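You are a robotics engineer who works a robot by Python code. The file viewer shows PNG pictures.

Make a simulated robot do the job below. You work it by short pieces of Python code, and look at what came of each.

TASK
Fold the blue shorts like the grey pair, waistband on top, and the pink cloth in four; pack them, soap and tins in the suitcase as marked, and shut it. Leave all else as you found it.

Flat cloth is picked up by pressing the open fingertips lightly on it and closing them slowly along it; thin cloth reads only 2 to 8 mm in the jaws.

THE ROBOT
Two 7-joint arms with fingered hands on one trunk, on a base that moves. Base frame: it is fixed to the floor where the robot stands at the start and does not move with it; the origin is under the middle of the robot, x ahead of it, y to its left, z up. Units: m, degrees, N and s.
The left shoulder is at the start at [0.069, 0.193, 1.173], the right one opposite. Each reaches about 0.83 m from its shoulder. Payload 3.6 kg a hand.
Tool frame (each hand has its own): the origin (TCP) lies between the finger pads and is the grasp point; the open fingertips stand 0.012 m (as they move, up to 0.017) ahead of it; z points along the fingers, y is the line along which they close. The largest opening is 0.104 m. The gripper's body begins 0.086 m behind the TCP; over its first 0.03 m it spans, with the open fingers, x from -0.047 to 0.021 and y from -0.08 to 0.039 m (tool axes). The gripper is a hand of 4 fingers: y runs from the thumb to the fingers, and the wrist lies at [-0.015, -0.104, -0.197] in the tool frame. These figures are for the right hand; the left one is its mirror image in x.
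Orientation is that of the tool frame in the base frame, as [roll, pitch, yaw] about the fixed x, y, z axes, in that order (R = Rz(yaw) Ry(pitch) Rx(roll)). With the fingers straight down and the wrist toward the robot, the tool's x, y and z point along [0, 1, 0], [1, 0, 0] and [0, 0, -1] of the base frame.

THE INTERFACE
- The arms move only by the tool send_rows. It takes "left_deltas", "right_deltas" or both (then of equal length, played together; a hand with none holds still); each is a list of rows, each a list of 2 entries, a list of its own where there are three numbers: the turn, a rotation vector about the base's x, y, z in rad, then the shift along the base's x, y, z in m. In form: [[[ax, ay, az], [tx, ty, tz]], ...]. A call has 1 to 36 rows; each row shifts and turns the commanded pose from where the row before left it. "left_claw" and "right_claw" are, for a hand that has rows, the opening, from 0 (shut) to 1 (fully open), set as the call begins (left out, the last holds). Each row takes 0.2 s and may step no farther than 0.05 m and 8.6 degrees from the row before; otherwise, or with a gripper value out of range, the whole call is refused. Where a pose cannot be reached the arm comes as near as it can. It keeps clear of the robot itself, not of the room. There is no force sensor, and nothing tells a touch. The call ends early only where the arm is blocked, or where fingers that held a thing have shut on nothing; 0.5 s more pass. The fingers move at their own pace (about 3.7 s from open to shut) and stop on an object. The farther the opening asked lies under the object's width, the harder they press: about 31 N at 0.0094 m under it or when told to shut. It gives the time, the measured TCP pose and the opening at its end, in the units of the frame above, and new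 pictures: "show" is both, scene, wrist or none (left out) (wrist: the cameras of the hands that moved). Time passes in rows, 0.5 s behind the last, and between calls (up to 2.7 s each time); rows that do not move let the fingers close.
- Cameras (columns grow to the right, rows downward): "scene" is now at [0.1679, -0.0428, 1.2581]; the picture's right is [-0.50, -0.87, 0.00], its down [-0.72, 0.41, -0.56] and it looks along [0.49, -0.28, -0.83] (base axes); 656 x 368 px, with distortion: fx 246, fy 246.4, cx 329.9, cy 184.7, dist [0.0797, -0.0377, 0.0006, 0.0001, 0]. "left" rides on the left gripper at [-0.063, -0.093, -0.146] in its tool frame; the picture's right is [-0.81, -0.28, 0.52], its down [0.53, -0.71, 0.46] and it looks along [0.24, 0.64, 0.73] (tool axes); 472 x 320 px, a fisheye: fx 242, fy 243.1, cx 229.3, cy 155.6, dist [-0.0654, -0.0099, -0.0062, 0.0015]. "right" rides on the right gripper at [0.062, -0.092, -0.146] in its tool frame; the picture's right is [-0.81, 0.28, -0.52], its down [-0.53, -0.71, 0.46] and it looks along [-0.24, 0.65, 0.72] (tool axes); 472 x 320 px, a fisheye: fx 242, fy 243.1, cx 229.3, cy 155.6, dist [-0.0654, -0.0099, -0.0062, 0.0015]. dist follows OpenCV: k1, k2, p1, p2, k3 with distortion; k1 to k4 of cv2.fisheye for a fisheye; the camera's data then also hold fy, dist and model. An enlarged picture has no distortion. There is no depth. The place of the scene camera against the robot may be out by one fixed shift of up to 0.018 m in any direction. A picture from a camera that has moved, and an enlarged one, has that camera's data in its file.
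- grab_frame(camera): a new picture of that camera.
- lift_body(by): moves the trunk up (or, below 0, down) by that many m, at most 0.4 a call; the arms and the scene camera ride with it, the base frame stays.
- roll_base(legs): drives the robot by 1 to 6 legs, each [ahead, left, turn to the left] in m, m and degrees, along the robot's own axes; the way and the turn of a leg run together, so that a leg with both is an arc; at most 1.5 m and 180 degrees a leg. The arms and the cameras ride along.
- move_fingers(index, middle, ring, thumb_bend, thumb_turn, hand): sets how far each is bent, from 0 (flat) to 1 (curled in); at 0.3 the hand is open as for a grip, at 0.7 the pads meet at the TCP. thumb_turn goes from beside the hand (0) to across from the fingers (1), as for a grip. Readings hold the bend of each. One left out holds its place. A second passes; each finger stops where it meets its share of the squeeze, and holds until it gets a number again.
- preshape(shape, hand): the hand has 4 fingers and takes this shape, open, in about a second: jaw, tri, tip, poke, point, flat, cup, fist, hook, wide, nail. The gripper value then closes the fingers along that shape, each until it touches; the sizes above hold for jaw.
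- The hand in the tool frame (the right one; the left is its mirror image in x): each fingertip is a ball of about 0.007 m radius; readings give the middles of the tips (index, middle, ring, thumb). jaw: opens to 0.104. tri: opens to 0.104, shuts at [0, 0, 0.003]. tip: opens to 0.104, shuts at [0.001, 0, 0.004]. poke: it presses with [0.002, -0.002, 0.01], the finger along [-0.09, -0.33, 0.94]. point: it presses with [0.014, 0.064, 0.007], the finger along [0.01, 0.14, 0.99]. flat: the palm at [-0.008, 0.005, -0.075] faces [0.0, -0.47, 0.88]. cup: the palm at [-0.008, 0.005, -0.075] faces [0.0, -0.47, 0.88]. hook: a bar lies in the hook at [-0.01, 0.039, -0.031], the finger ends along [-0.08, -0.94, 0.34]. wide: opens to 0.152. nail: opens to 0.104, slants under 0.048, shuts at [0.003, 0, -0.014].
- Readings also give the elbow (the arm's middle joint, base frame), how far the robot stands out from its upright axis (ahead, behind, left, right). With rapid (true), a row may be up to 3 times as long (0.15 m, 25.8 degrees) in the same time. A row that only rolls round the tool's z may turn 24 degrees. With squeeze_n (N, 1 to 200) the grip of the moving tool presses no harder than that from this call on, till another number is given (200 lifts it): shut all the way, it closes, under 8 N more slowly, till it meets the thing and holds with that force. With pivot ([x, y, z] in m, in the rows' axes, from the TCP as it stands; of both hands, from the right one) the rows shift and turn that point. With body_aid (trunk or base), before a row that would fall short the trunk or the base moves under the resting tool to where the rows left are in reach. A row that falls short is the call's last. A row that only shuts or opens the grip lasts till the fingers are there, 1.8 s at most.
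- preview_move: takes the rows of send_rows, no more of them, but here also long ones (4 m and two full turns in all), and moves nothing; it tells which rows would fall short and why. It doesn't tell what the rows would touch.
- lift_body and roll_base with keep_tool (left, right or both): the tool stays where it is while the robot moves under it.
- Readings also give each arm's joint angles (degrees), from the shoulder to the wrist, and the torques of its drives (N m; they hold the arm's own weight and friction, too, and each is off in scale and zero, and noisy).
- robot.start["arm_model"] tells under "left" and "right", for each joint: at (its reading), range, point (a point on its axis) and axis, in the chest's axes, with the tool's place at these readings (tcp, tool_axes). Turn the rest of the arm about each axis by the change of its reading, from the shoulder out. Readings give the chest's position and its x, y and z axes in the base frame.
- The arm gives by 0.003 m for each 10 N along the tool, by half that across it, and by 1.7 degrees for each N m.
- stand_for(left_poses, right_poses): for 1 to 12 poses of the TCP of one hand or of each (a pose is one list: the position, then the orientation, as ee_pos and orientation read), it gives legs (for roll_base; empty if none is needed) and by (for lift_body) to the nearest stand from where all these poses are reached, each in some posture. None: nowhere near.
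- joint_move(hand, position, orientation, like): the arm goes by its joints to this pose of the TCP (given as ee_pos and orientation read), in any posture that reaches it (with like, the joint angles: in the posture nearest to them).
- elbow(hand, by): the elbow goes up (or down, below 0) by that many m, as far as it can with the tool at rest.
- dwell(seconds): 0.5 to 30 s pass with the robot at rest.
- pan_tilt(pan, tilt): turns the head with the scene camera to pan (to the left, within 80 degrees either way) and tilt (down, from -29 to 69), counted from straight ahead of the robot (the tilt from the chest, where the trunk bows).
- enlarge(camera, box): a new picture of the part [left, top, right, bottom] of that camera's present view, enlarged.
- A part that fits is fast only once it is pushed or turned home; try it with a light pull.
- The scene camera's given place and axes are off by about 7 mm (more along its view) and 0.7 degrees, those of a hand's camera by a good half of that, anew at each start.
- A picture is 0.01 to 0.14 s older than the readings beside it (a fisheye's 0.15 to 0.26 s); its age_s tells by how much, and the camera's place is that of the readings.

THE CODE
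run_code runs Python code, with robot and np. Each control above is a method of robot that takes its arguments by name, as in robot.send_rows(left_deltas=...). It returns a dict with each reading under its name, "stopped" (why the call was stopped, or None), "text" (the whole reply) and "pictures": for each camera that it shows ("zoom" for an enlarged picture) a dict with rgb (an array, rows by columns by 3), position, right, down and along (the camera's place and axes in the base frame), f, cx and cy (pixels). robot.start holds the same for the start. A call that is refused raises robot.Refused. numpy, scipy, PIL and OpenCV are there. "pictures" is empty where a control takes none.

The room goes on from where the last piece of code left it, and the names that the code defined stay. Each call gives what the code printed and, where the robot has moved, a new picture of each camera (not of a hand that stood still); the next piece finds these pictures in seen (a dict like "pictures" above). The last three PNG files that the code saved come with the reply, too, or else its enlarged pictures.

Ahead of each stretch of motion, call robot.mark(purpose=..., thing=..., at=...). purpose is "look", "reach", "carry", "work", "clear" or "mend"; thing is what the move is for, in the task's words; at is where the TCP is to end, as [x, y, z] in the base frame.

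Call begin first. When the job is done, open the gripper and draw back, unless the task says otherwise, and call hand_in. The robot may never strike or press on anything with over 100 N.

Request:
begin()

```text
The code runs in /workdir/runs/start0.
clock: 0.0
left_ee_pos: [0.5415, 0.0544, 0.9101]
left_orientation: [180.0, -0.2, 90.0]
left_opening: 0.1036
left_shape: jaw
left_bend: [0.3, 0.3, 0.3, 0.3, 0.97]
left_fingertips: [[-0.0063, 0.0586, 0.0029], [0.011, 0.059, 0.0033], [0.028, 0.0601, 0.0001], [-0.0007, -0.0587, 0.0021]]
left_joint angles: [65.6, 13.0, -36.2, 109.7, 11.2, -102.5, 39.1]
left_joint torques: [16.51, -0.95, 3.03, 6.45, -0.19, 0.56, 0.08]
left_elbow: [0.277, 0.246, 0.944]
right_ee_pos: [0.3861, -0.2929, 0.9442]
right_orientation: [-180.0, 0.0, 90.0]
right_opening: 0.1036
right_shape: jaw
right_bend: [0.3, 0.3, 0.3, 0.3, 0.97]
right_fingertips: [[0.0061, 0.0585, 0.0033], [-0.0105, 0.0591, 0.0041], [-0.0278, 0.0581, -0.0004], [0.0002, -0.0599, 0.002]]
right_joint angles: [29.2, 108.9, -18.9, 143.6, 47.9, -46.7, 74.1]
right_joint torques: [6.15, 8.9, 4.82, 0.34, -0.26, 0.37, 0.19]
right_elbow: [0.095, -0.491, 1.266]
trunk travel left (down, up): [-0.406, 0.13]
robot x, y, heading: [-0.0012, -0.0029, 0.1]
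stands out: [0.62, 0.26, 0.31, 0.57]
chest position: [0.0516, -0.0, 1.1824]
chest axes: [[0.8851, 0.0, -0.4655], [0.0, 1.0, 0.0], [0.4655, 0.0, 0.8851]]
head pan, tilt: [-29.8, 55.7]
at 0 s; pictures: scene, right, left
```

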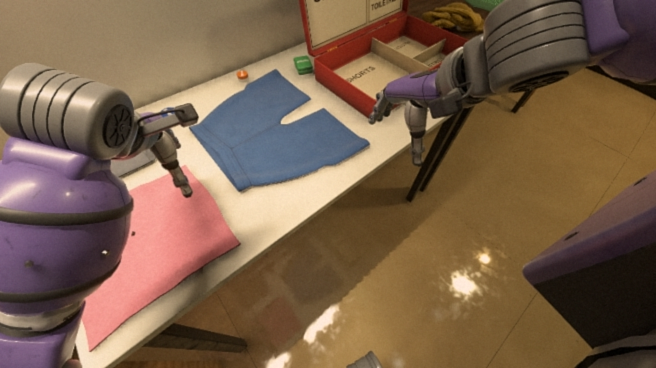

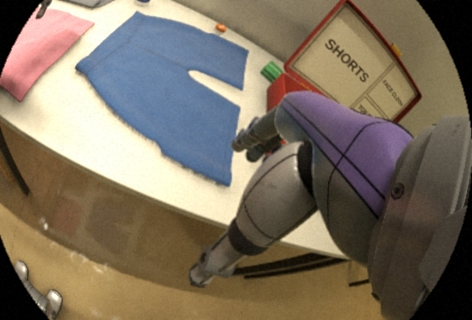

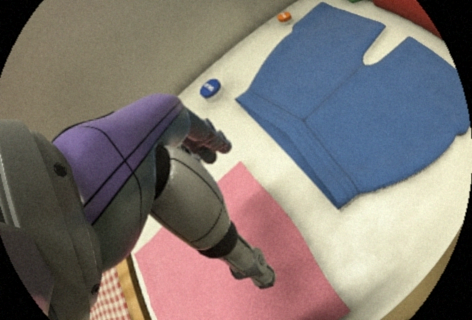

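```python
import json
s=robot.start
for k,v in s.items():
    if k=='pictures':
        for c,p in v.items():
            print(c,{kk:vv for kk,vv in p.items() if kk!='rgb'})
    elif k!='text':
        print(k,v)
r=robot.enlarge(camera='scene',box=[290,0,500,130])
r=robot.enlarge(camera='scene',box=[80,60,290,200])
r=robot.enlarge(camera='right',box=[250,0,440,150])
```

```text
stopped None
clock 0.0
left_ee_pos [0.5415, 0.0544, 0.9101]
left_orientation [180.0, -0.2, 90.0]
left_opening 0.1036
left_shape jaw
left_bend [0.3, 0.3, 0.3, 0.3, 0.97]
left_fingertips [[-0.0063, 0.0586, 0.0029], [0.011, 0.059, 0.0033], [0.028, 0.0601, 0.0001], [-0.0007, -0.0587, 0.0021]]
left_joint angles [65.6, 13.0, -36.2, 109.7, 11.2, -102.5, 39.1]
left_joint torques [16.51, -0.95, 3.03, 6.45, -0.19, 0.56, 0.08]
left_elbow [0.277, 0.246, 0.944]
right_ee_pos [0.3861, -0.2929, 0.9442]
right_orientation [-180.0, 0.0, 90.0]
right_opening 0.1036
right_shape jaw
right_bend [0.3, 0.3, 0.3, 0.3, 0.97]
right_fingertips [[0.0061, 0.0585, 0.0033], [-0.0105, 0.0591, 0.0041], [-0.0278, 0.0581, -0.0004], [0.0002, -0.0599, 0.002]]
right_joint angles [29.2, 108.9, -18.9, 143.6, 47.9, -46.7, 74.1]
right_joint torques [6.15, 8.9, 4.82, 0.34, -0.26, 0.37, 0.19]
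right_elbow [0.095, -0.491, 1.266]
trunk travel left (down, up) [-0.406, 0.13]
robot x, y, heading [-0.0012, -0.0029, 0.1]
stands out [0.62, 0.26, 0.31, 0.57]
chest position [0.0516, -0.0, 1.1824]
chest axes [[0.8851, 0.0, -0.4655], [0.0, 1.0, 0.0], [0.4655, 0.0, 0.8851]]
head pan, tilt [-29.8, 55.7]
scene {'position': array([ 0.1679, -0.0428,  1.2581]), 'right': array([-0.4972, -0.8676,  0.    ]), 'down': array([-0.7171,  0.411 , -0.5629]), 'along': array([ 0.4884, -0.2799, -0.8265]), 'f': 246.0, 'cx': 329.9, 'cy': 184.7, 'fy': 246.4, 'dist': array([ 0.0797, -0.0377,  0.0006,  0.0001,  0.    ]), 'model': 'radial', 'age_s': 0.046}
right {'position': array([ 0.2934, -0.2309,  1.0908]), 'right': array([ 0.2764, -0.8108,  0.5161]), 'down': array([-0.7125, -0.5332, -0.4562]), 'along': array([ 0.645 , -0.2416, -0.725 ]), 'f': 242.0, 'cx': 229.3, 'cy': 155.6, 'fy': 243.1, 'dist': array([-0.0654, -0.0099, -0.0062,  0.0015]), 'model': 'fisheye', 'age_s': 0.178}
left {'position': array([ 0.449 , -0.0091,  1.0558]), 'right': array([-0.2746, -0.8087, -0.5203]), 'down': array([-0.7147,  0.5336, -0.4522]), 'along': array([ 0.6433,  0.2477, -0.7244]), 'f': 242.0, 'cx': 229.3, 'cy': 155.6, 'fy': 243.1, 'dist': array([-0.0654, -0.0099, -0.0062,  0.0015]), 'model': 'fisheye', 'age_s': 0.173}
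arm_model {'left': {'at': [65.6, 13.03, -36.2, 109.69, 11.17, -102.49, 39.14], 'range': [[-66.0, 170.0], [-23.0, 147.0], [-147.0, 147.0], [2.0, 144.0], [-164.0, 164.0], [-115.0, 115.0], [-172.0, 172.0]], 'point': [[0.02, 0.1246, 0.0], [0.02, 0.1926, 0.0], [0.103, 0.2137, -0.0377], [0.3101, 0.2462, -0.1058], [0.3508, 0.1898, -0.0387], [0.3761, 0.0688, 0.1133], [0.4258, 0.0689, 0.0898]], 'axis': [[0.0, -1.0, 0.0], [0.4132, 0.0, 0.9107], [-0.8872, -0.2254, 0.4025], [-0.0784, -0.7861, -0.613], [-0.1291, 0.6178, -0.7757], [-0.2684, -0.7748, -0.5724], [-0.9041, -0.0025, 0.4273]], 'slides': [False, False, False, False, False, False, False], 'tcp': [0.5603, 0.0544, -0.0129], 'tool_axes': [[-0.0018, 1.0, 0.0022], [0.8854, 0.0005, 0.4649], [0.4649, 0.0028, -0.8854]]}, 'right': {'at': [29.16, 108.86, -18.87, 143.64, 47.87, -46.65, 74.12], 'range': [[-66.0, 170.0], [-23.0, 147.0], [-147.0, 147.0], [2.0, 144.0], [-164.0, 164.0], [-115.0, 115.0], [-172.0, 172.0]], 'point': [[0.02, -0.1246, 0.0], [0.02, -0.1926, 0.0], [0.0053, -0.2812, 0.0264], [-0.0007, -0.4909, 0.0937], [0.0845, -0.4452, 0.0928], [0.2226, -0.3081, 0.0708], [0.2723, -0.3081, 0.0473]], 'axis': [[0.0, -1.0, 0.0], [-0.8733, 0.0, -0.4872], [-0.1575, -0.9463, 0.2823], [-0.1538, 0.3059, 0.9396], [0.7052, 0.7001, -0.1125], [0.4101, -0.2733, 0.8701], [0.9047, 0.0008, -0.4261]], 'slides': [False, False, False, False, False, False, False], 'tcp': [0.4069, -0.293, -0.0551], 'tool_axes': [[-0.0009, 1.0, 0.0], [0.8848, 0.0008, 0.466], [0.466, 0.0004, -0.8848]]}}
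at 0 s; pictures: 002_zoom.png, 003_zoom.png, 004_zoom.png
```

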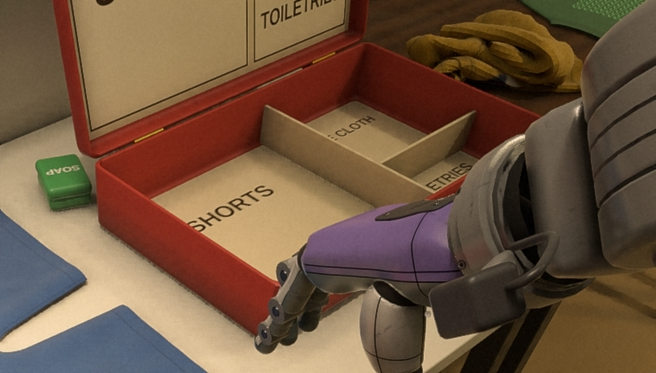

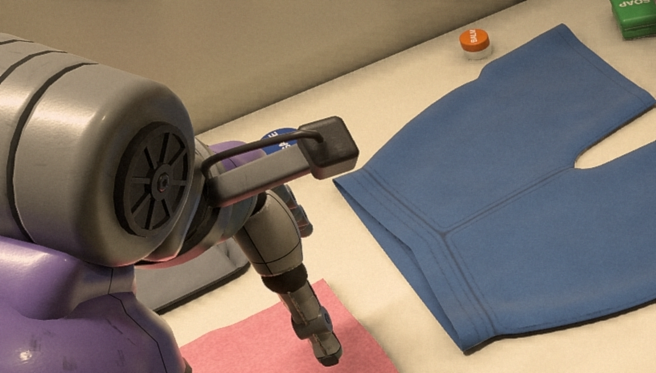

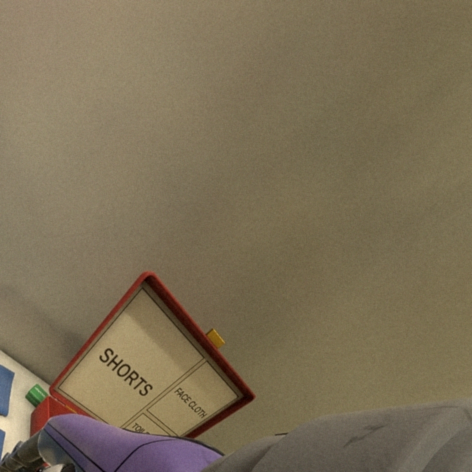

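```python
import cv2
from PIL import Image
from scipy.spatial.transform import Rotation as Rot
def ray(p,u,v):
    K=np.array([[p['f'],0,p['cx']],[0,p.get('fy',p['f']),p['cy']],[0,0,1.]])
    pt=np.array([[[u,v]]],float)
    d=p.get('dist',None)
    if d is None or len(d)==0:
        x,y=(u-p['cx'])/p['f'],(v-p['cy'])/p.get('fy',p['f'])
    elif p.get('model')=='fisheye':
        x,y=cv2.fisheye.undistortPoints(pt,K,np.array(d,float))[0,0]
    else:
        x,y=cv2.undistortPoints(pt,K,np.array(d,float))[0,0]
    r=x*np.array(p['right'])+y*np.array(p['down'])+np.array(p['along'])
    return np.array(p['position']),r/np.linalg.norm(r)
def onz(p,u,v,z):
    o,r=ray(p,u,v); return o+r*(z-o[2])/r[2]
def proj(p,P):
    P=np.atleast_2d(np.array(P,float))-np.array(p['position'])
    c=np.stack([P@np.array(p['right']),P@np.array(p['down']),P@np.array(p['along'])],1)
    K=np.array([[p['f'],0,p['cx']],[0,p.get('fy',p['f']),p['cy']],[0,0,1.]])
    d=p.get('dist',None)
    if d is None or len(d)==0:
        return np.stack([K[0,0]*c[:,0]/c[:,2]+K[0,2],K[1,1]*c[:,1]/c[:,2]+K[1,2]],1)
    if p.get('model')=='fisheye':
        rr=np.hypot(c[:,0],c[:,1]); th=np.arctan2(rr,c[:,2])
        td=th*(1+d[0]*th**2+d[1]*th**4+d[2]*th**6+d[3]*th**8)
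        s=td/np.maximum(rr,1e-9)
        return np.stack([K[0,0]*c[:,0]*s+K[0,2],K[1,1]*c[:,1]*s+K[1,2]],1)
    x=c[:,0]/c[:,2];y=c[:,1]/c[:,2];r2=x*x+y*y
    k=1+d[0]*r2+d[1]*r2**2+d[4]*r2**3
    xd=x*k+2*d[2]*x*y+d[3]*(r2+2*x*x); yd=y*k+d[2]*(r2+2*y*y)+2*d[3]*x*y
    out=np.stack([K[0,0]*xd+K[0,2],K[1,1]*yd+K[1,2]],1)
    out[(c[:,2]<=0)|(r2>3.0)]=-1000
    return out
def tri(obs):
    A=np.zeros((3,3));b=np.zeros(3);rs=[]
    for p,u,v in obs:
        o,r=ray(p,u,v);M=np.eye(3)-np.outer(r,r);A+=M;b+=M@o;rs.append((o,M))
    X=np.linalg.solve(A,b)
    return X,[round(float(np.linalg.norm(M@(X-o))),4) for o,M in rs]
def ortho(p,z,xr,yr,res=0.001,name=None,grid=0.05):
    # top-down view: up = +x, left = +y
    xs=np.arange(xr[1],xr[0],-res);ys=np.arange(yr[1],yr[0],-res)
    X,Y=np.meshgrid(xs,ys,indexing='ij')
    uv=proj(p,np.stack([X.ravel(),Y.ravel(),np.full(X.size,z)],1)).astype(np.float32)
    im=cv2.remap(np.ascontiguousarray(p['rgb']),uv[:,0].reshape(X.shape),uv[:,1].reshape(X.shape),cv2.INTER_CUBIC)
    if grid:
        ov=im.copy()
        for x in np.arange(np.ceil(xr[0]/grid)*grid,xr[1],grid):
            i=int(round((xr[1]-x)/res));cv2.line(ov,(0,i),(im.shape[1],i),(0,255,255),1)
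        for y in np.arange(np.ceil(yr[0]/grid)*grid,yr[1],grid):
            j=int(round((yr[1]-y)/res));cv2.line(ov,(j,0),(j,im.shape[0]),(0,255,255),1)
        im=cv2.addWeighted(im,0.75,ov,0.25,0)
        for x in np.arange(np.ceil(xr[0]/grid)*grid,xr[1],grid):
            i=int(round((xr[1]-x)/res));cv2.putText(im,'%.2f'%x,(2,i-2),cv2.FONT_HERSHEY_SIMPLEX,0.38,(255,255,0),1)
        for y in np.arange(np.ceil(yr[0]/grid)*grid,yr[1],grid):
            j=int(round((yr[1]-y)/res));cv2.putText(im,'%.2f'%y,(j-14,11),cv2.FONT_HERSHEY_SIMPLEX,0.38,(255,255,0),1)
    if name: Image.fromarray(im).save(name)
    return im
np.set_printoptions(precision=4,suppress=True)
P0=robot.start['pictures']
Z={}
Z['s0_case']=robot.enlarge(camera='scene',box=[290,0,500,130])['pictures']['zoom']
Z['s0_shorts']=robot.enlarge(camera='scene',box=[170,50,410,200])['pictures']['zoom']
print({k:v for k,v in Z['s0_case'].items() if k!='rgb'})
robot.mark(purpose='look',thing='grey pair and table',at=[0.5415,0.0544,0.9101])
r=robot.pan_tilt(pan=25,tilt=40)
P1=r['pictures']['scene']
print(r['text'])
```

```text
{'position': array([ 0.1679, -0.0428,  1.2581]), 'right': array([-0.4972, -0.8676,  0.    ]), 'down': array([-0.7171,  0.411 , -0.5629]), 'along': array([ 0.4884, -0.2799, -0.8265]), 'f': 729.9, 'cx': 141.8, 'cy': 530.5, 'age_s': 0.046}
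clock: 1.6
left_ee_pos: [0.5415, 0.0544, 0.9101]
left_orientation: [180.0, -0.2, 90.0]
left_opening: 0.1036
left_shape: jaw
left_bend: [0.3, 0.3, 0.3, 0.3, 0.97]
left_fingertips: [[-0.0063, 0.0586, 0.0029], [0.011, 0.059, 0.0033], [0.028, 0.0601, 0.0001], [-0.0007, -0.0587, 0.0021]]
left_joint angles: [65.6, 13.0, -36.2, 109.7, 11.2, -102.5, 39.1]
left_joint torques: [16.61, -1.09, 2.83, 6.55, -0.23, 0.6, 0.08]
left_elbow: [0.277, 0.246, 0.944]
right_ee_pos: [0.3861, -0.2929, 0.9442]
right_orientation: [-180.0, 0.0, 90.0]
right_opening: 0.1036
right_shape: jaw
right_bend: [0.3, 0.3, 0.3, 0.3, 0.97]
right_fingertips: [[0.0061, 0.0585, 0.0033], [-0.0105, 0.0591, 0.0041], [-0.0278, 0.0581, -0.0004], [0.0002, -0.0599, 0.002]]
right_joint angles: [29.2, 108.9, -18.9, 143.6, 47.9, -46.7, 74.1]
right_joint torques: [6.32, 8.61, 4.74, 0.6, -0.21, 0.34, 0.23]
right_elbow: [0.095, -0.491, 1.266]
trunk travel left (down, up): [-0.406, 0.13]
robot x, y, heading: [-0.0012, -0.0029, 0.1]
stands out: [0.62, 0.26, 0.31, 0.57]
chest position: [0.0516, -0.0, 1.1824]
chest axes: [[0.8851, 0.0, -0.4655], [0.0, 1.0, 0.0], [0.4655, 0.0, 0.8851]]
head pan, tilt: [24.9, 40.0]
at 2 s; pictures: scene, 005_zoom.png, 006_zoom.png
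```

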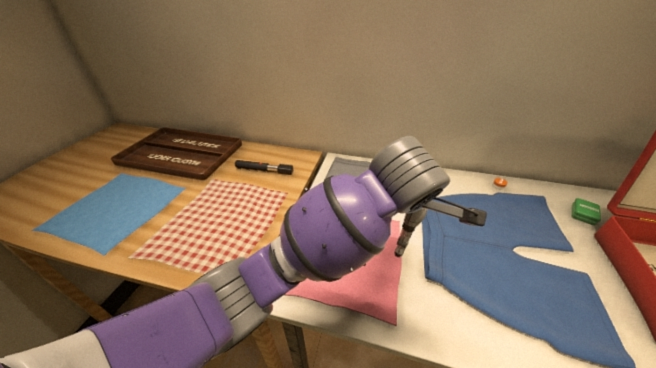

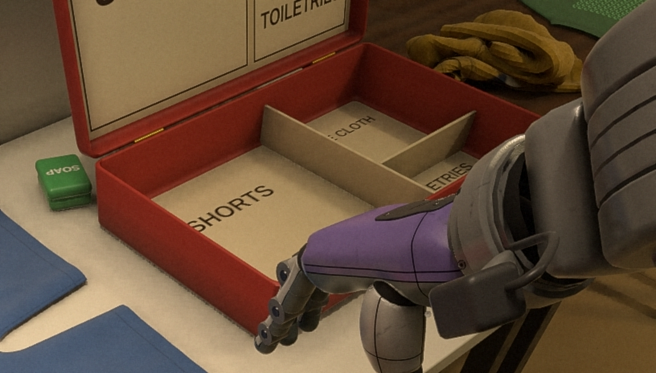

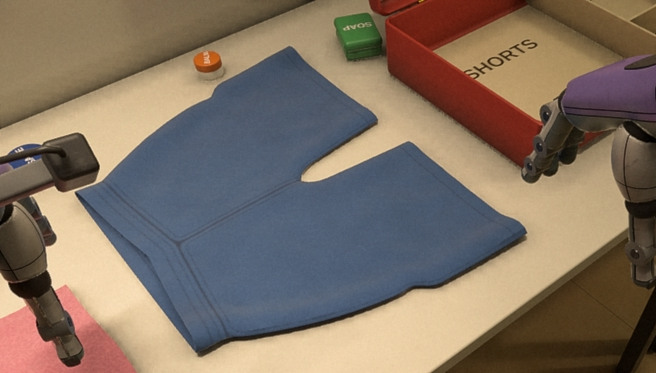

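```python
S,R_,L_=P0['scene'],P0['right'],P0['left']
for n,o in dict(wn=[(S,240,191),(R_,76,67),(L_,339,208)],wf=[(S,190,127),(R_,136,12),(L_,236,99)],fo=[(S,277,69),(R_,248,50),(L_,323,2)],fi=[(S,311,99),(R_,241,90),(L_,386,25)],ni=[(S,324,109),(R_,239,106),(L_,409,37)],no=[(S,370,144),(R_,229,185)],cr=[(S,282,122),(R_,190,73),(L_,365,62)],pk=[(S,241,244),(R_,20,101),(L_,350,315)],pf=[(S,186,166),(R_,94,22),(L_,241,161)]).items():
    print(n,tri(o))
Z['s1']=robot.enlarge(camera='scene',box=[290,130,430,230])['pictures']['zoom']
Z['s2']=robot.enlarge(camera='scene',box=[90,110,330,240])['pictures']['zoom']
Z['s3']=robot.enlarge(camera='right',box=[0,0,130,110])['pictures']['zoom']
```

```text
wn (array([ 0.5269, -0.0176,  0.798 ]), [0.0026, 0.0024, 0.0007])
wf (array([0.7812, 0.03  , 0.796 ]), [0.0018, 0.0008, 0.0012])
fo (array([ 0.9112, -0.2685,  0.8017]), [0.0045, 0.0029, 0.0041])
fi (array([ 0.7377, -0.3017,  0.7932]), [0.0027, 0.0016, 0.0013])
ni (array([ 0.6823, -0.3127,  0.7926]), [0.0047, 0.0035, 0.0024])
no (array([ 0.4874, -0.338 ,  0.8157]), [0.0021, 0.0021])
cr (array([ 0.6956, -0.1895,  0.7856]), [0.0024, 0.0012, 0.0013])
pk (array([0.4097, 0.0191, 0.7948]), [0.0024, 0.0032, 0.0012])
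pf (array([0.6573, 0.0663, 0.7973]), [0.0028, 0.0022, 0.0007])
at 2 s; pictures: 009_zoom.png, 010_zoom.png, 011_zoom.png
```

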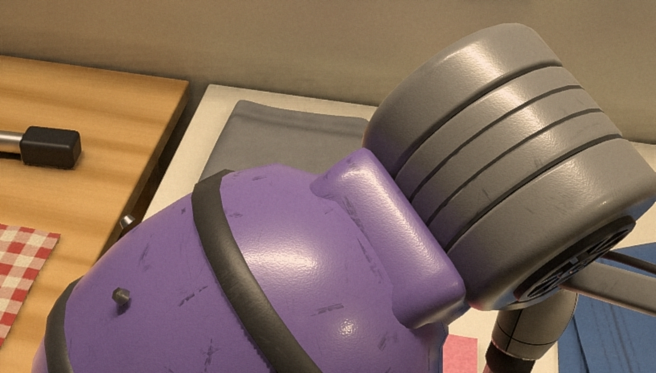

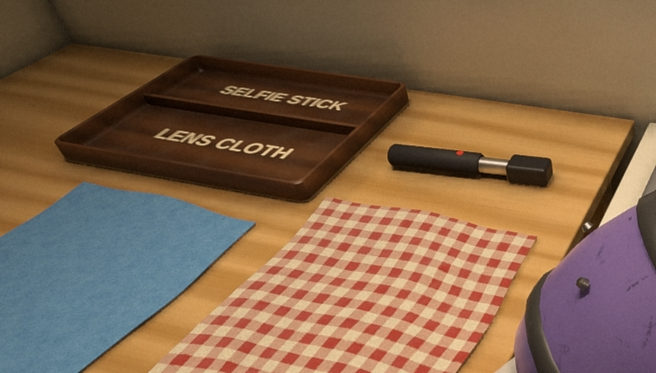

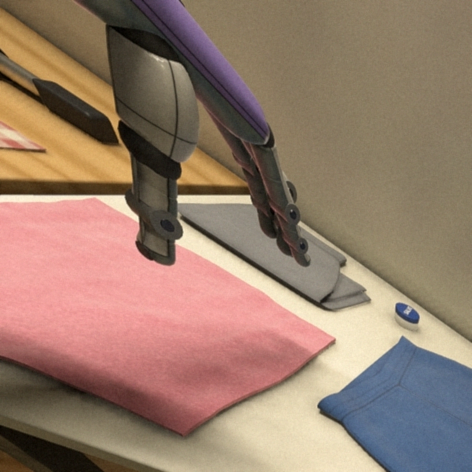

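```python
Z['s4']=robot.enlarge(camera='right',box=[40,0,130,30])['pictures']['zoom']
Z['s5']=robot.enlarge(camera='left',box=[60,60,260,300])['pictures']['zoom']
print({k:v for k,v in Z['s3'].items() if k!='rgb'})
print({k:v for k,v in Z['s4'].items() if k!='rgb'})
```

```text
{'position': array([ 0.2934, -0.2309,  1.0908]), 'right': array([ 0.2764, -0.8108,  0.516 ]), 'down': array([-0.7125, -0.5331, -0.4562]), 'along': array([ 0.645 , -0.2416, -0.725 ]), 'f': 243.3, 'cx': 521.7, 'cy': 521.7, 'age_s': 0.151}
{'position': array([ 0.2934, -0.2309,  1.0908]), 'right': array([ 0.2764, -0.8108,  0.516 ]), 'down': array([-0.7125, -0.5331, -0.4562]), 'along': array([ 0.645 , -0.2416, -0.725 ]), 'f': 288.1, 'cx': 617.5, 'cy': 617.5, 'age_s': 0.151}
at 2 s; pictures: 012_zoom.png, 013_zoom.png
```

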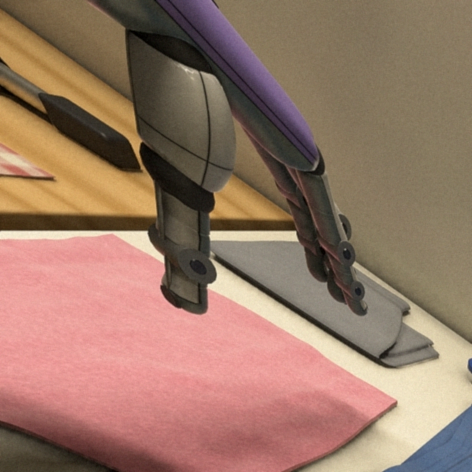

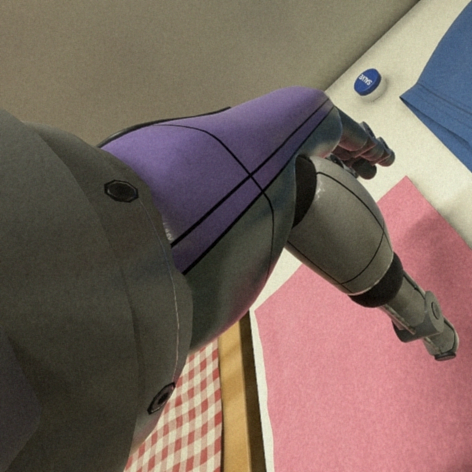

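```python
a=ortho(P0['scene'],0.792,(0.3,1.1),(-0.95,0.45),res=0.0013,name='o0.png',grid=0.1)
b=ortho(P1,0.792,(0.3,1.1),(-0.65,0.75),res=0.0013,name='o1.png',grid=0.1)
```

```text
at 2 s; pictures: o0.png, o1.png
```

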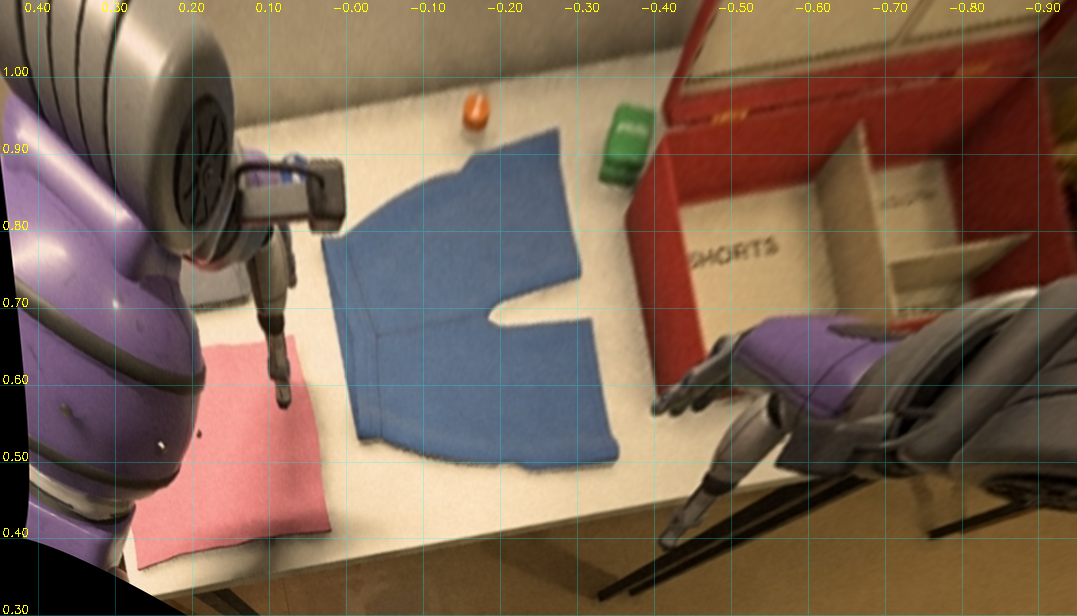

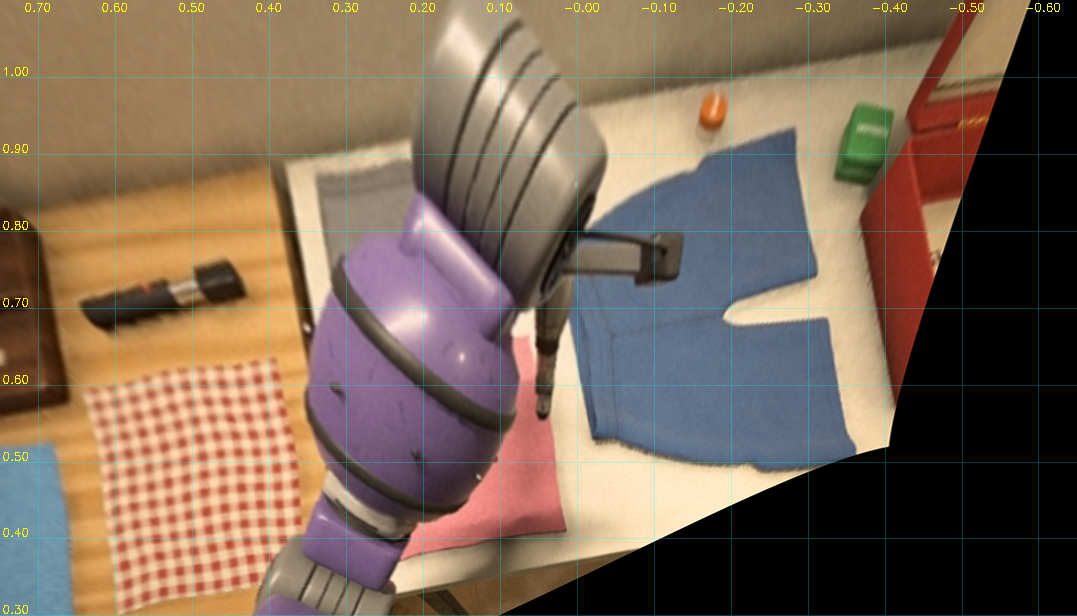

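```python
def rows_lin(d,rv=(0,0,0),step=0.045,astep=8.0,n=None):
    d=np.array(d,float);rv=np.array(rv,float)
    if n is None: n=max(1,int(np.ceil(np.linalg.norm(d)/step)),int(np.ceil(np.degrees(np.linalg.norm(rv))/astep)))
    return [[list(rv/n),list(d/n)] for _ in range(n)]
r=robot.preview_move(left_deltas=rows_lin([-0.04,0.28,0.04]))
print(r['text'])
for poses in [dict(left_poses=[[0.78,0.02,0.795,180,0,100],[0.53,-0.02,0.795,180,0,100]],right_poses=[[0.91,-0.27,0.795,180,0,100],[0.5,-0.34,0.795,180,0,100]])]:
    r=robot.stand_for(**poses);print(r['text'])
```

```text
every row is in reach
left fingertips at the last pose, as now bent (base frame): [[0.56, 0.328, 0.947], [0.561, 0.345, 0.946], [0.562, 0.362, 0.95], [0.443, 0.334, 0.948]]
legs: [[0.3, -0.075, 0.0], [0.0, 0.0, 30.0]]
by: 0.0
at 2 s; pictures: scene
```

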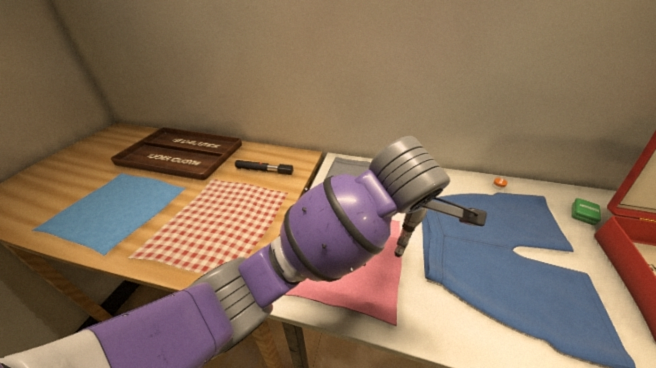

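```python
robot.mark(purpose='look',thing='grey pair',at=[0.50,0.335,0.95])
r=robot.send_rows(left_deltas=rows_lin([-0.04,0.28,0.04]),show='both')
st=r
P2=r['pictures']
print(r['text'])
Z['g1']=robot.enlarge(camera='scene',box=[310,135,440,210])['pictures']['zoom']
```

```text
clock: 3.5
left_ee_pos: [0.5013, 0.3346, 0.9502]
left_orientation: [-179.9, 0.0, 89.9]
left_opening: 0.1036
left_shape: jaw
left_bend: [0.3, 0.3, 0.3, 0.3, 0.97]
left_fingertips: [[-0.0063, 0.0586, 0.0029], [0.011, 0.059, 0.0033], [0.028, 0.0601, 0.0001], [-0.0007, -0.0587, 0.0021]]
left_joint angles: [47.9, 44.7, 2.9, 116.9, 43.7, -94.6, 16.6]
left_joint torques: [12.65, 6.36, 3.41, 4.74, -0.09, 0.61, 0.12]
left_elbow: [0.173, 0.413, 0.976]
right_ee_pos: [0.3861, -0.293, 0.9443]
right_orientation: [-180.0, 0.0, 90.0]
right_opening: 0.1036
right_shape: jaw
right_bend: [0.3, 0.3, 0.3, 0.3, 0.97]
right_fingertips: [[0.0061, 0.0585, 0.0033], [-0.0105, 0.0591, 0.0041], [-0.0278, 0.0581, -0.0004], [0.0002, -0.0599, 0.002]]
right_joint angles: [29.2, 108.9, -18.9, 143.6, 47.9, -46.6, 74.1]
right_joint torques: [5.53, 8.34, 5.15, 0.66, -0.25, 0.25, 0.24]
right_elbow: [0.095, -0.491, 1.266]
left joints allow a turn about the tool's z of: [190.0, -140.0]
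trunk travel left (down, up): [-0.406, 0.13]
robot x, y, heading: [-0.0012, -0.0029, 0.1]
stands out: [0.58, 0.26, 0.49, 0.57]
chest position: [0.0516, -0.0, 1.1824]
chest axes: [[0.8851, 0.0, -0.4655], [0.0001, 1.0, 0.0], [0.4655, -0.0001, 0.8851]]
head pan, tilt: [24.9, 40.0]
at 3 s; pictures: scene, left, 018_zoom.png
```

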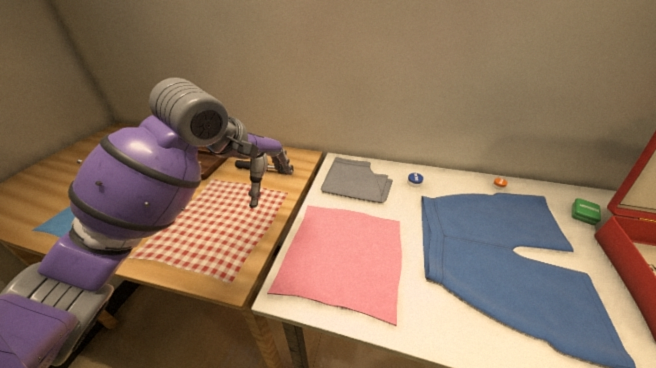

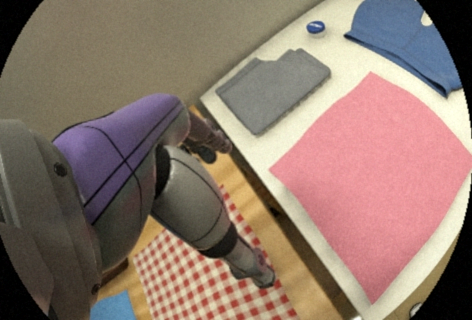

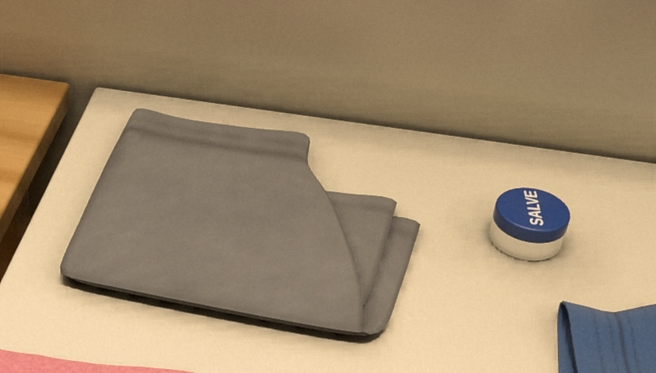

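```python
Z['g2']=robot.enlarge(camera='left',box=[205,30,345,145])['pictures']['zoom']
Z['g3']=robot.enlarge(camera='scene',box=[250,140,470,335])['pictures']['zoom']
Image.fromarray(Z['g2']['rgb']).resize((944,944),Image.BICUBIC).save('g2.png')
ortho(Z['g1'],0.80,(0.64,0.94),(0.0,0.38),res=0.0004,name='o2.png',grid=0.05)
ortho(Z['g2'],0.80,(0.64,0.94),(0.0,0.38),res=0.0004,name='o3.png',grid=0.05);
```

```text
at 3 s; pictures: g2.png, o2.png, o3.png
```

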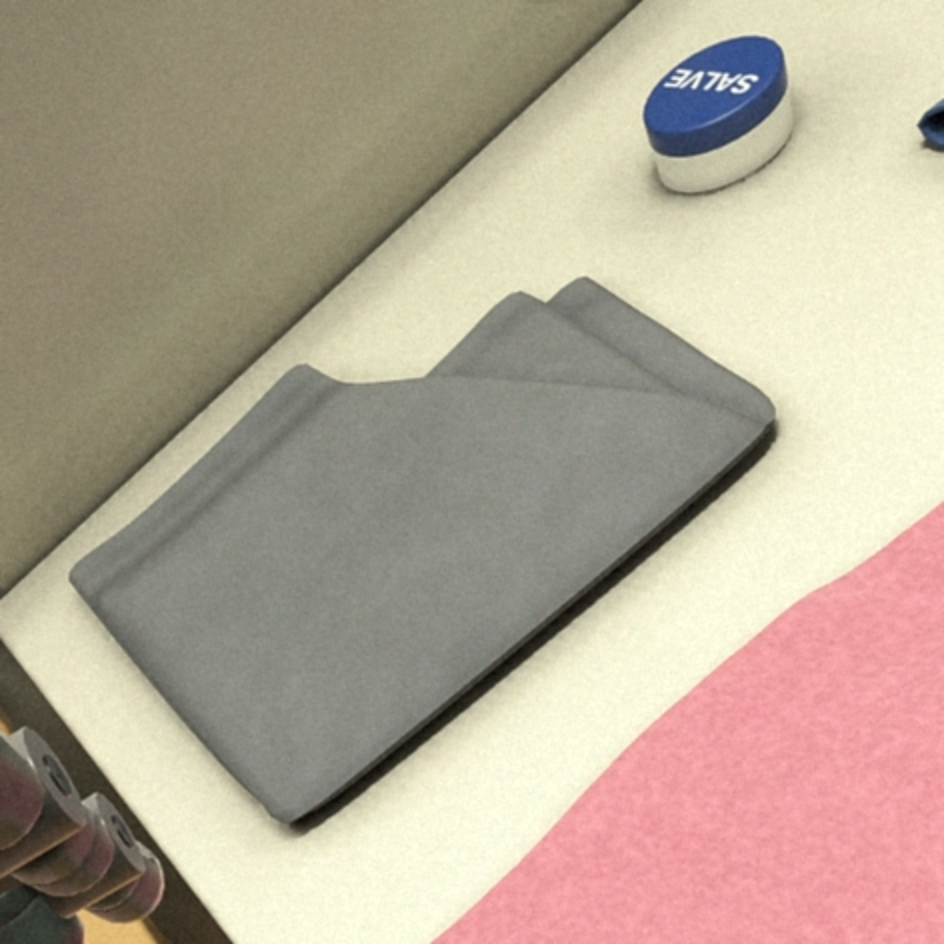

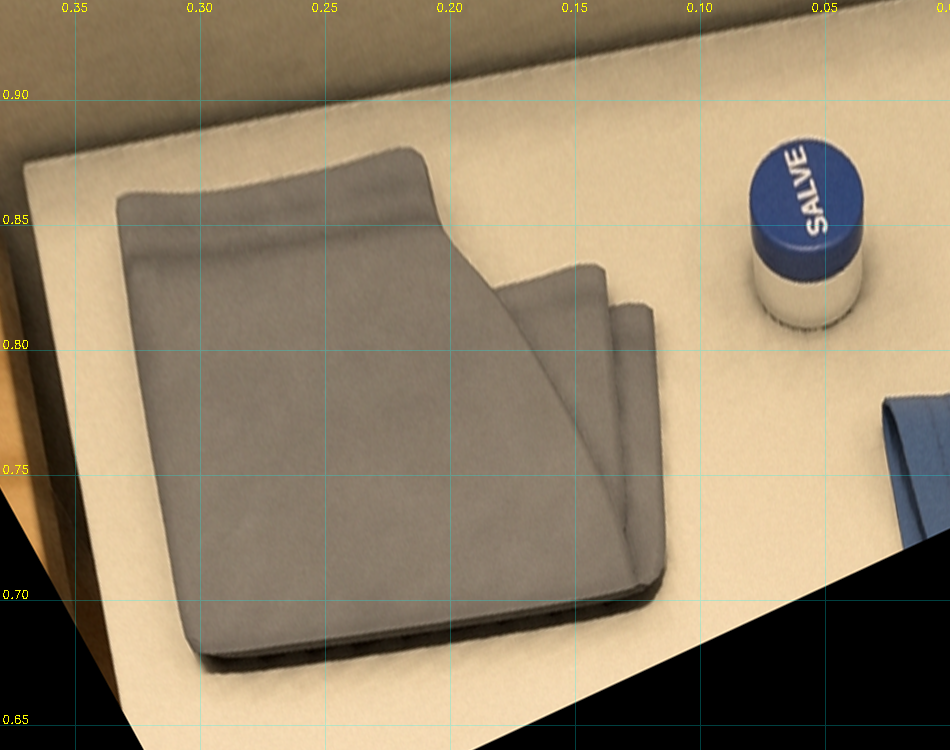

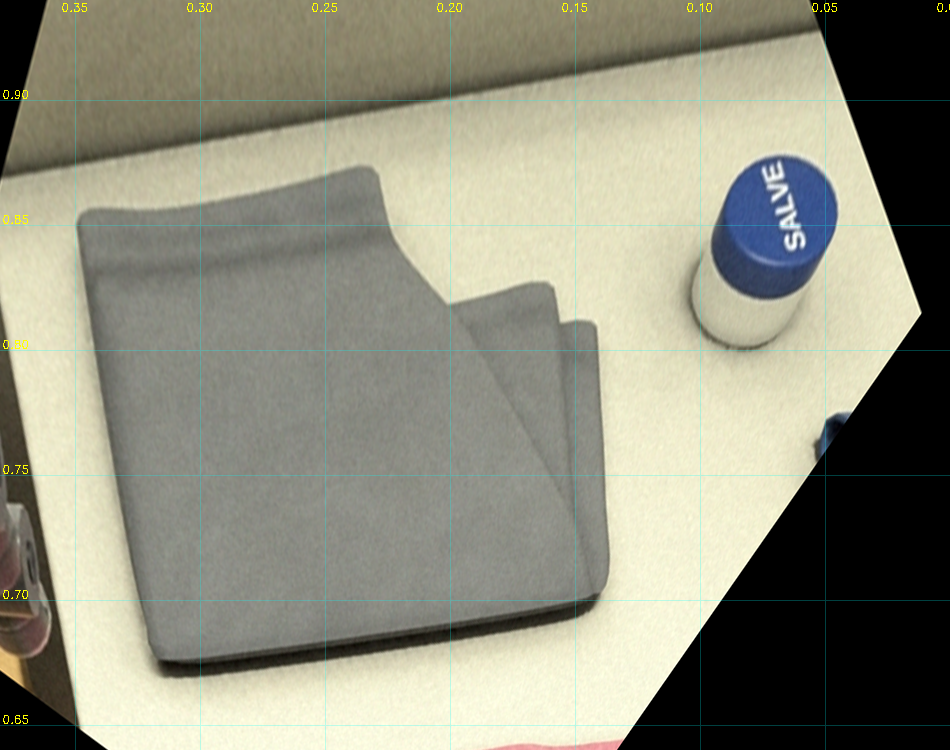

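```python
Z['sh1']=robot.enlarge(camera='scene',box=[400,160,656,368])['pictures']['zoom']
robot.mark(purpose='look',thing='table edge and floor',at=[0.50,0.335,0.95])
r=robot.pan_tilt(pan=-5,tilt=69)
P3=r['pictures']['scene']
print({k:v for k,v in P3.items() if k!='rgb'})
Image.fromarray(P3['rgb']).resize((1312,736),Image.BICUBIC).save('p3.png')
ortho(P3,0.792,(0.25,1.05),(-0.7,0.5),res=0.001,name='o4.png',grid=0.1);
```

```text
{'position': array([ 0.1584, -0.0057,  1.2409]), 'right': array([-0.0875, -0.9962,  0.    ]), 'down': array([-0.9284,  0.0816, -0.3626]), 'along': array([ 0.3612, -0.0317, -0.932 ]), 'f': 246.0, 'cx': 329.9, 'cy': 184.7, 'fy': 246.4, 'dist': array([ 0.0797, -0.0377,  0.0006,  0.0001,  0.    ]), 'model': 'radial', 'age_s': 0.024}
at 5 s; pictures: scene, p3.png, o4.png
```

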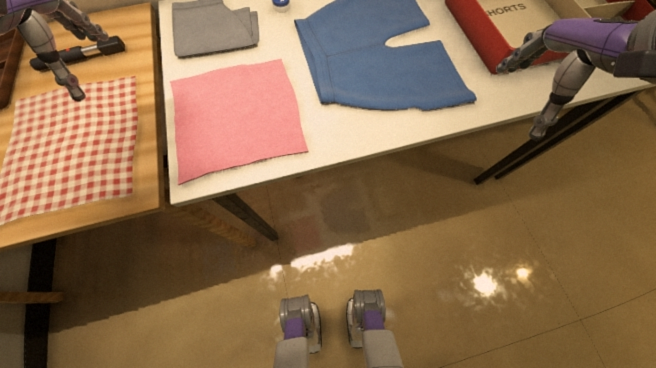

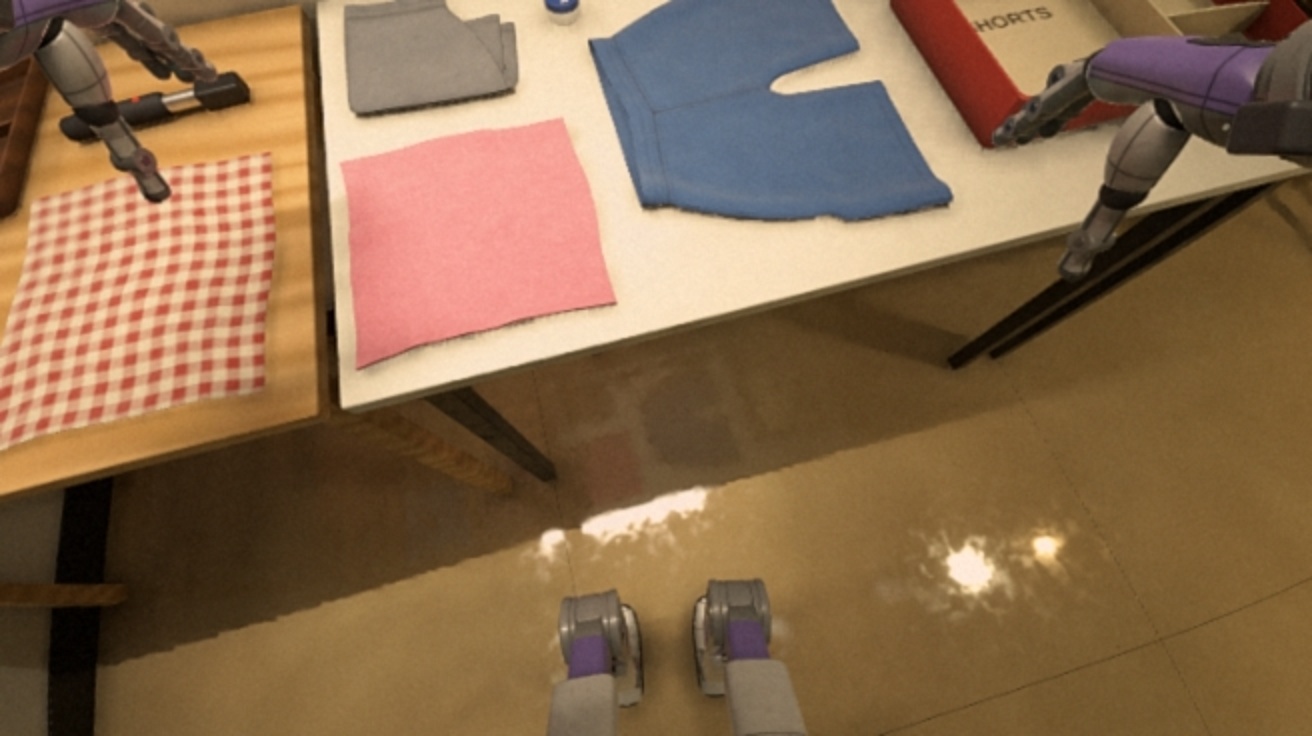

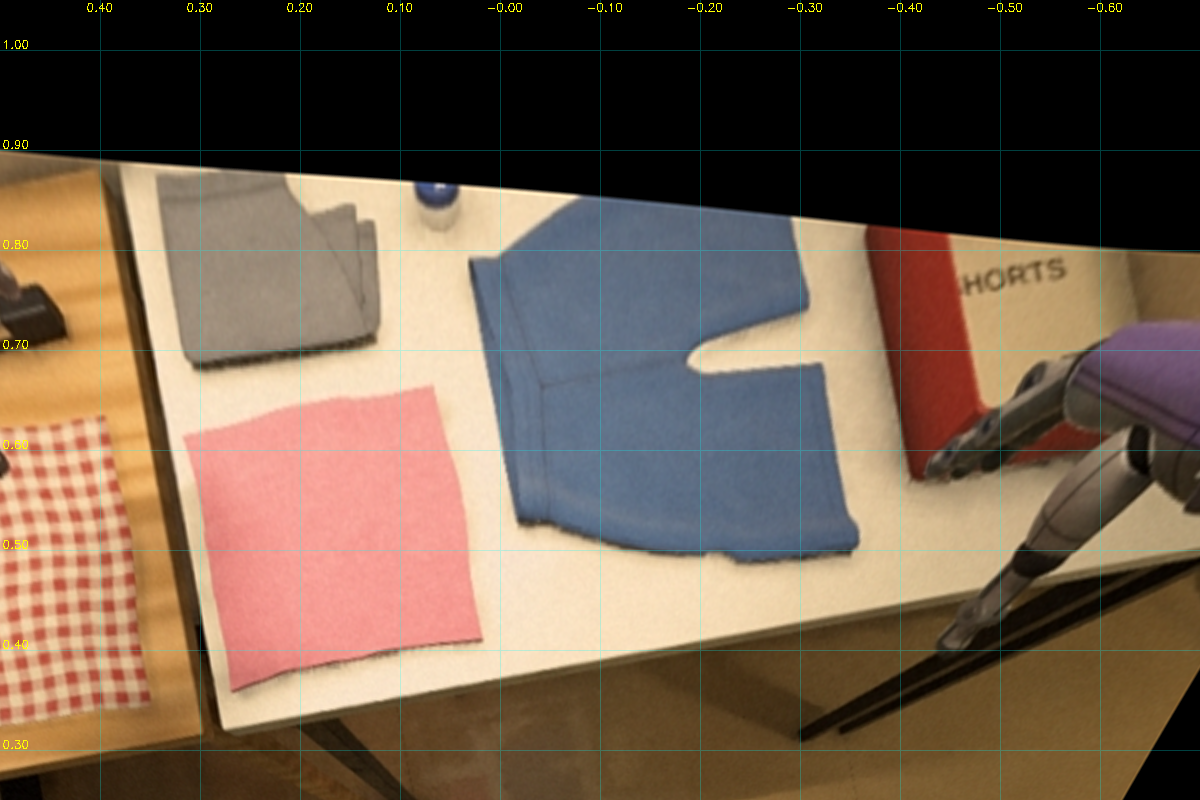

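```python
from scipy.optimize import least_squares
AM=robot.start['arm_model']
def fk(side,q,all_=False):
    m=AM[side];R=np.eye(3);t=np.zeros(3);pts=[]
    for i in range(7):
        a=np.array(m['axis'][i]);a/=np.linalg.norm(a);p=np.array(m['point'][i])
        pts.append(R@p+t)
        Ri=Rot.from_rotvec(a*np.radians(q[i]-m['at'][i])).as_matrix()
        t=t+R@(p-Ri@p);R=R@Ri
    P=R@np.array(m['tcp'])+t;Rt=R@np.array(m['tool_axes']).T
    return (P,Rt,pts) if all_ else (P,Rt)
def chest(s): return np.array(s['chest position']),np.array(s['chest axes']).T
def fkb(side,q,ch):
    P,Rt,pts=fk(side,q,True);c,C=ch
    return c+C@P,C@Rt,[c+C@p for p in pts]
def ik(side,P,R,ch,q0,w=0.002):
    lo,hi=np.array(AM[side]['range']).T
    q0=np.clip(np.array(q0,float),lo+1,hi-1)
    def f(q):
        p,r,_=fkb(side,q,ch)
        return np.r_[(p-P)*10,Rot.from_matrix(r@R.T).as_rotvec()*2,w*np.radians(q-q0)]
    s=least_squares(f,q0,bounds=(lo+0.5,hi-0.5))
    p,r,pts=fkb(side,s.x,ch)
    return s.x,np.linalg.norm(p-P),np.degrees(Rot.from_matrix(r@R.T).magnitude()),pts
def eul(o): return Rot.from_euler('xyz',o,degrees=True).as_matrix()
for sd in ['left','right']:
    p,r,pts=fkb(sd,st[sd+'_joint angles'],chest(st));print(p,st[sd+'_ee_pos'],Rot.from_matrix(r).as_euler('xyz',degrees=True));print(np.array(pts))
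# zoomed pictures for calibration
Z['c1']=robot.enlarge(camera='scene',box=[150,0,490,190])['pictures']['zoom']
Z['c2']=robot.enlarge(camera='left',box=[250,0,472,320])['pictures']['zoom']
Z['c3']=robot.enlarge(camera='right',box=[60,0,300,200])['pictures']['zoom']
```

```text
[0.5013 0.3341 0.9501] [0.5013, 0.3346, 0.9502] [-179.952     0.0372   89.8444]
[[0.0693 0.1246 1.1731]
 [0.0693 0.1926 1.1731]
 [0.0922 0.2584 1.1106]
 [0.1727 0.4132 0.9759]
 [0.2571 0.4055 1.0223]
 [0.3971 0.3495 1.1475]
 [0.4301 0.3493 1.1035]]
[ 0.3863 -0.2933  0.9444] [0.3861, -0.293, 0.9443] [179.9501  -0.0177  90.0268]
[[ 0.0693 -0.1246  1.1731]
 [ 0.0693 -0.1926  1.1731]
 [ 0.0685 -0.2812  1.2034]
 [ 0.0945 -0.4908  1.2659]
 [ 0.1695 -0.4452  1.2254]
 [ 0.2817 -0.3083  1.1416]
 [ 0.3147 -0.3083  1.0976]]
at 5 s; pictures: 025_zoom.png, 026_zoom.png, 027_zoom.png
```

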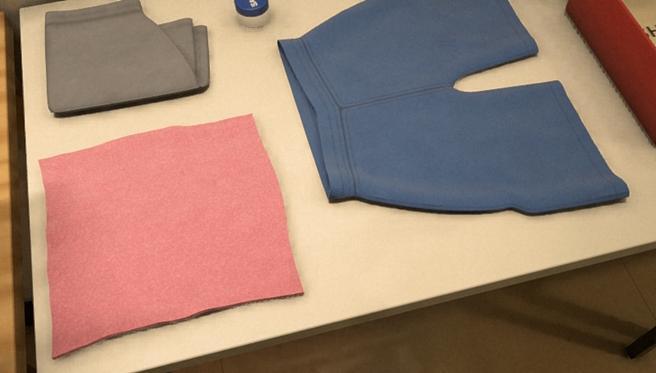

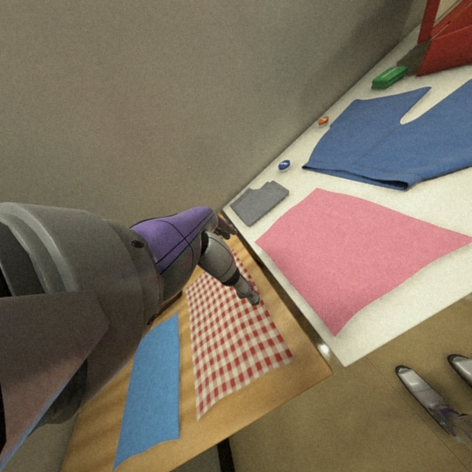

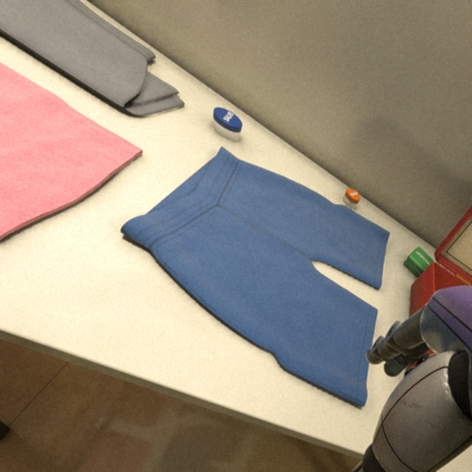

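```python
from scipy.spatial import cKDTree
from skimage import measure
```

```text
Traceback (most recent call last):
  File "code11", line 3, in <module>
    from skimage import measure
ModuleNotFoundError: No module named 'skimage'
at 5 s; pictures: none, as the robot has not moved
```

```python
Z['k1']=robot.enlarge(camera='scene',box=[150,45,330,200])['pictures']['zoom']
Z['k2']=robot.enlarge(camera='left',box=[275,80,440,260])['pictures']['zoom']
Z['k3']=Z['g3']
Image.fromarray(np.hstack([Z['k1']['rgb'],Z['k3']['rgb']])).save('a.png')
Image.fromarray(Z['k2']['rgb']).save('b.png')
```

```text
at 5 s; pictures: a.png, b.png
```

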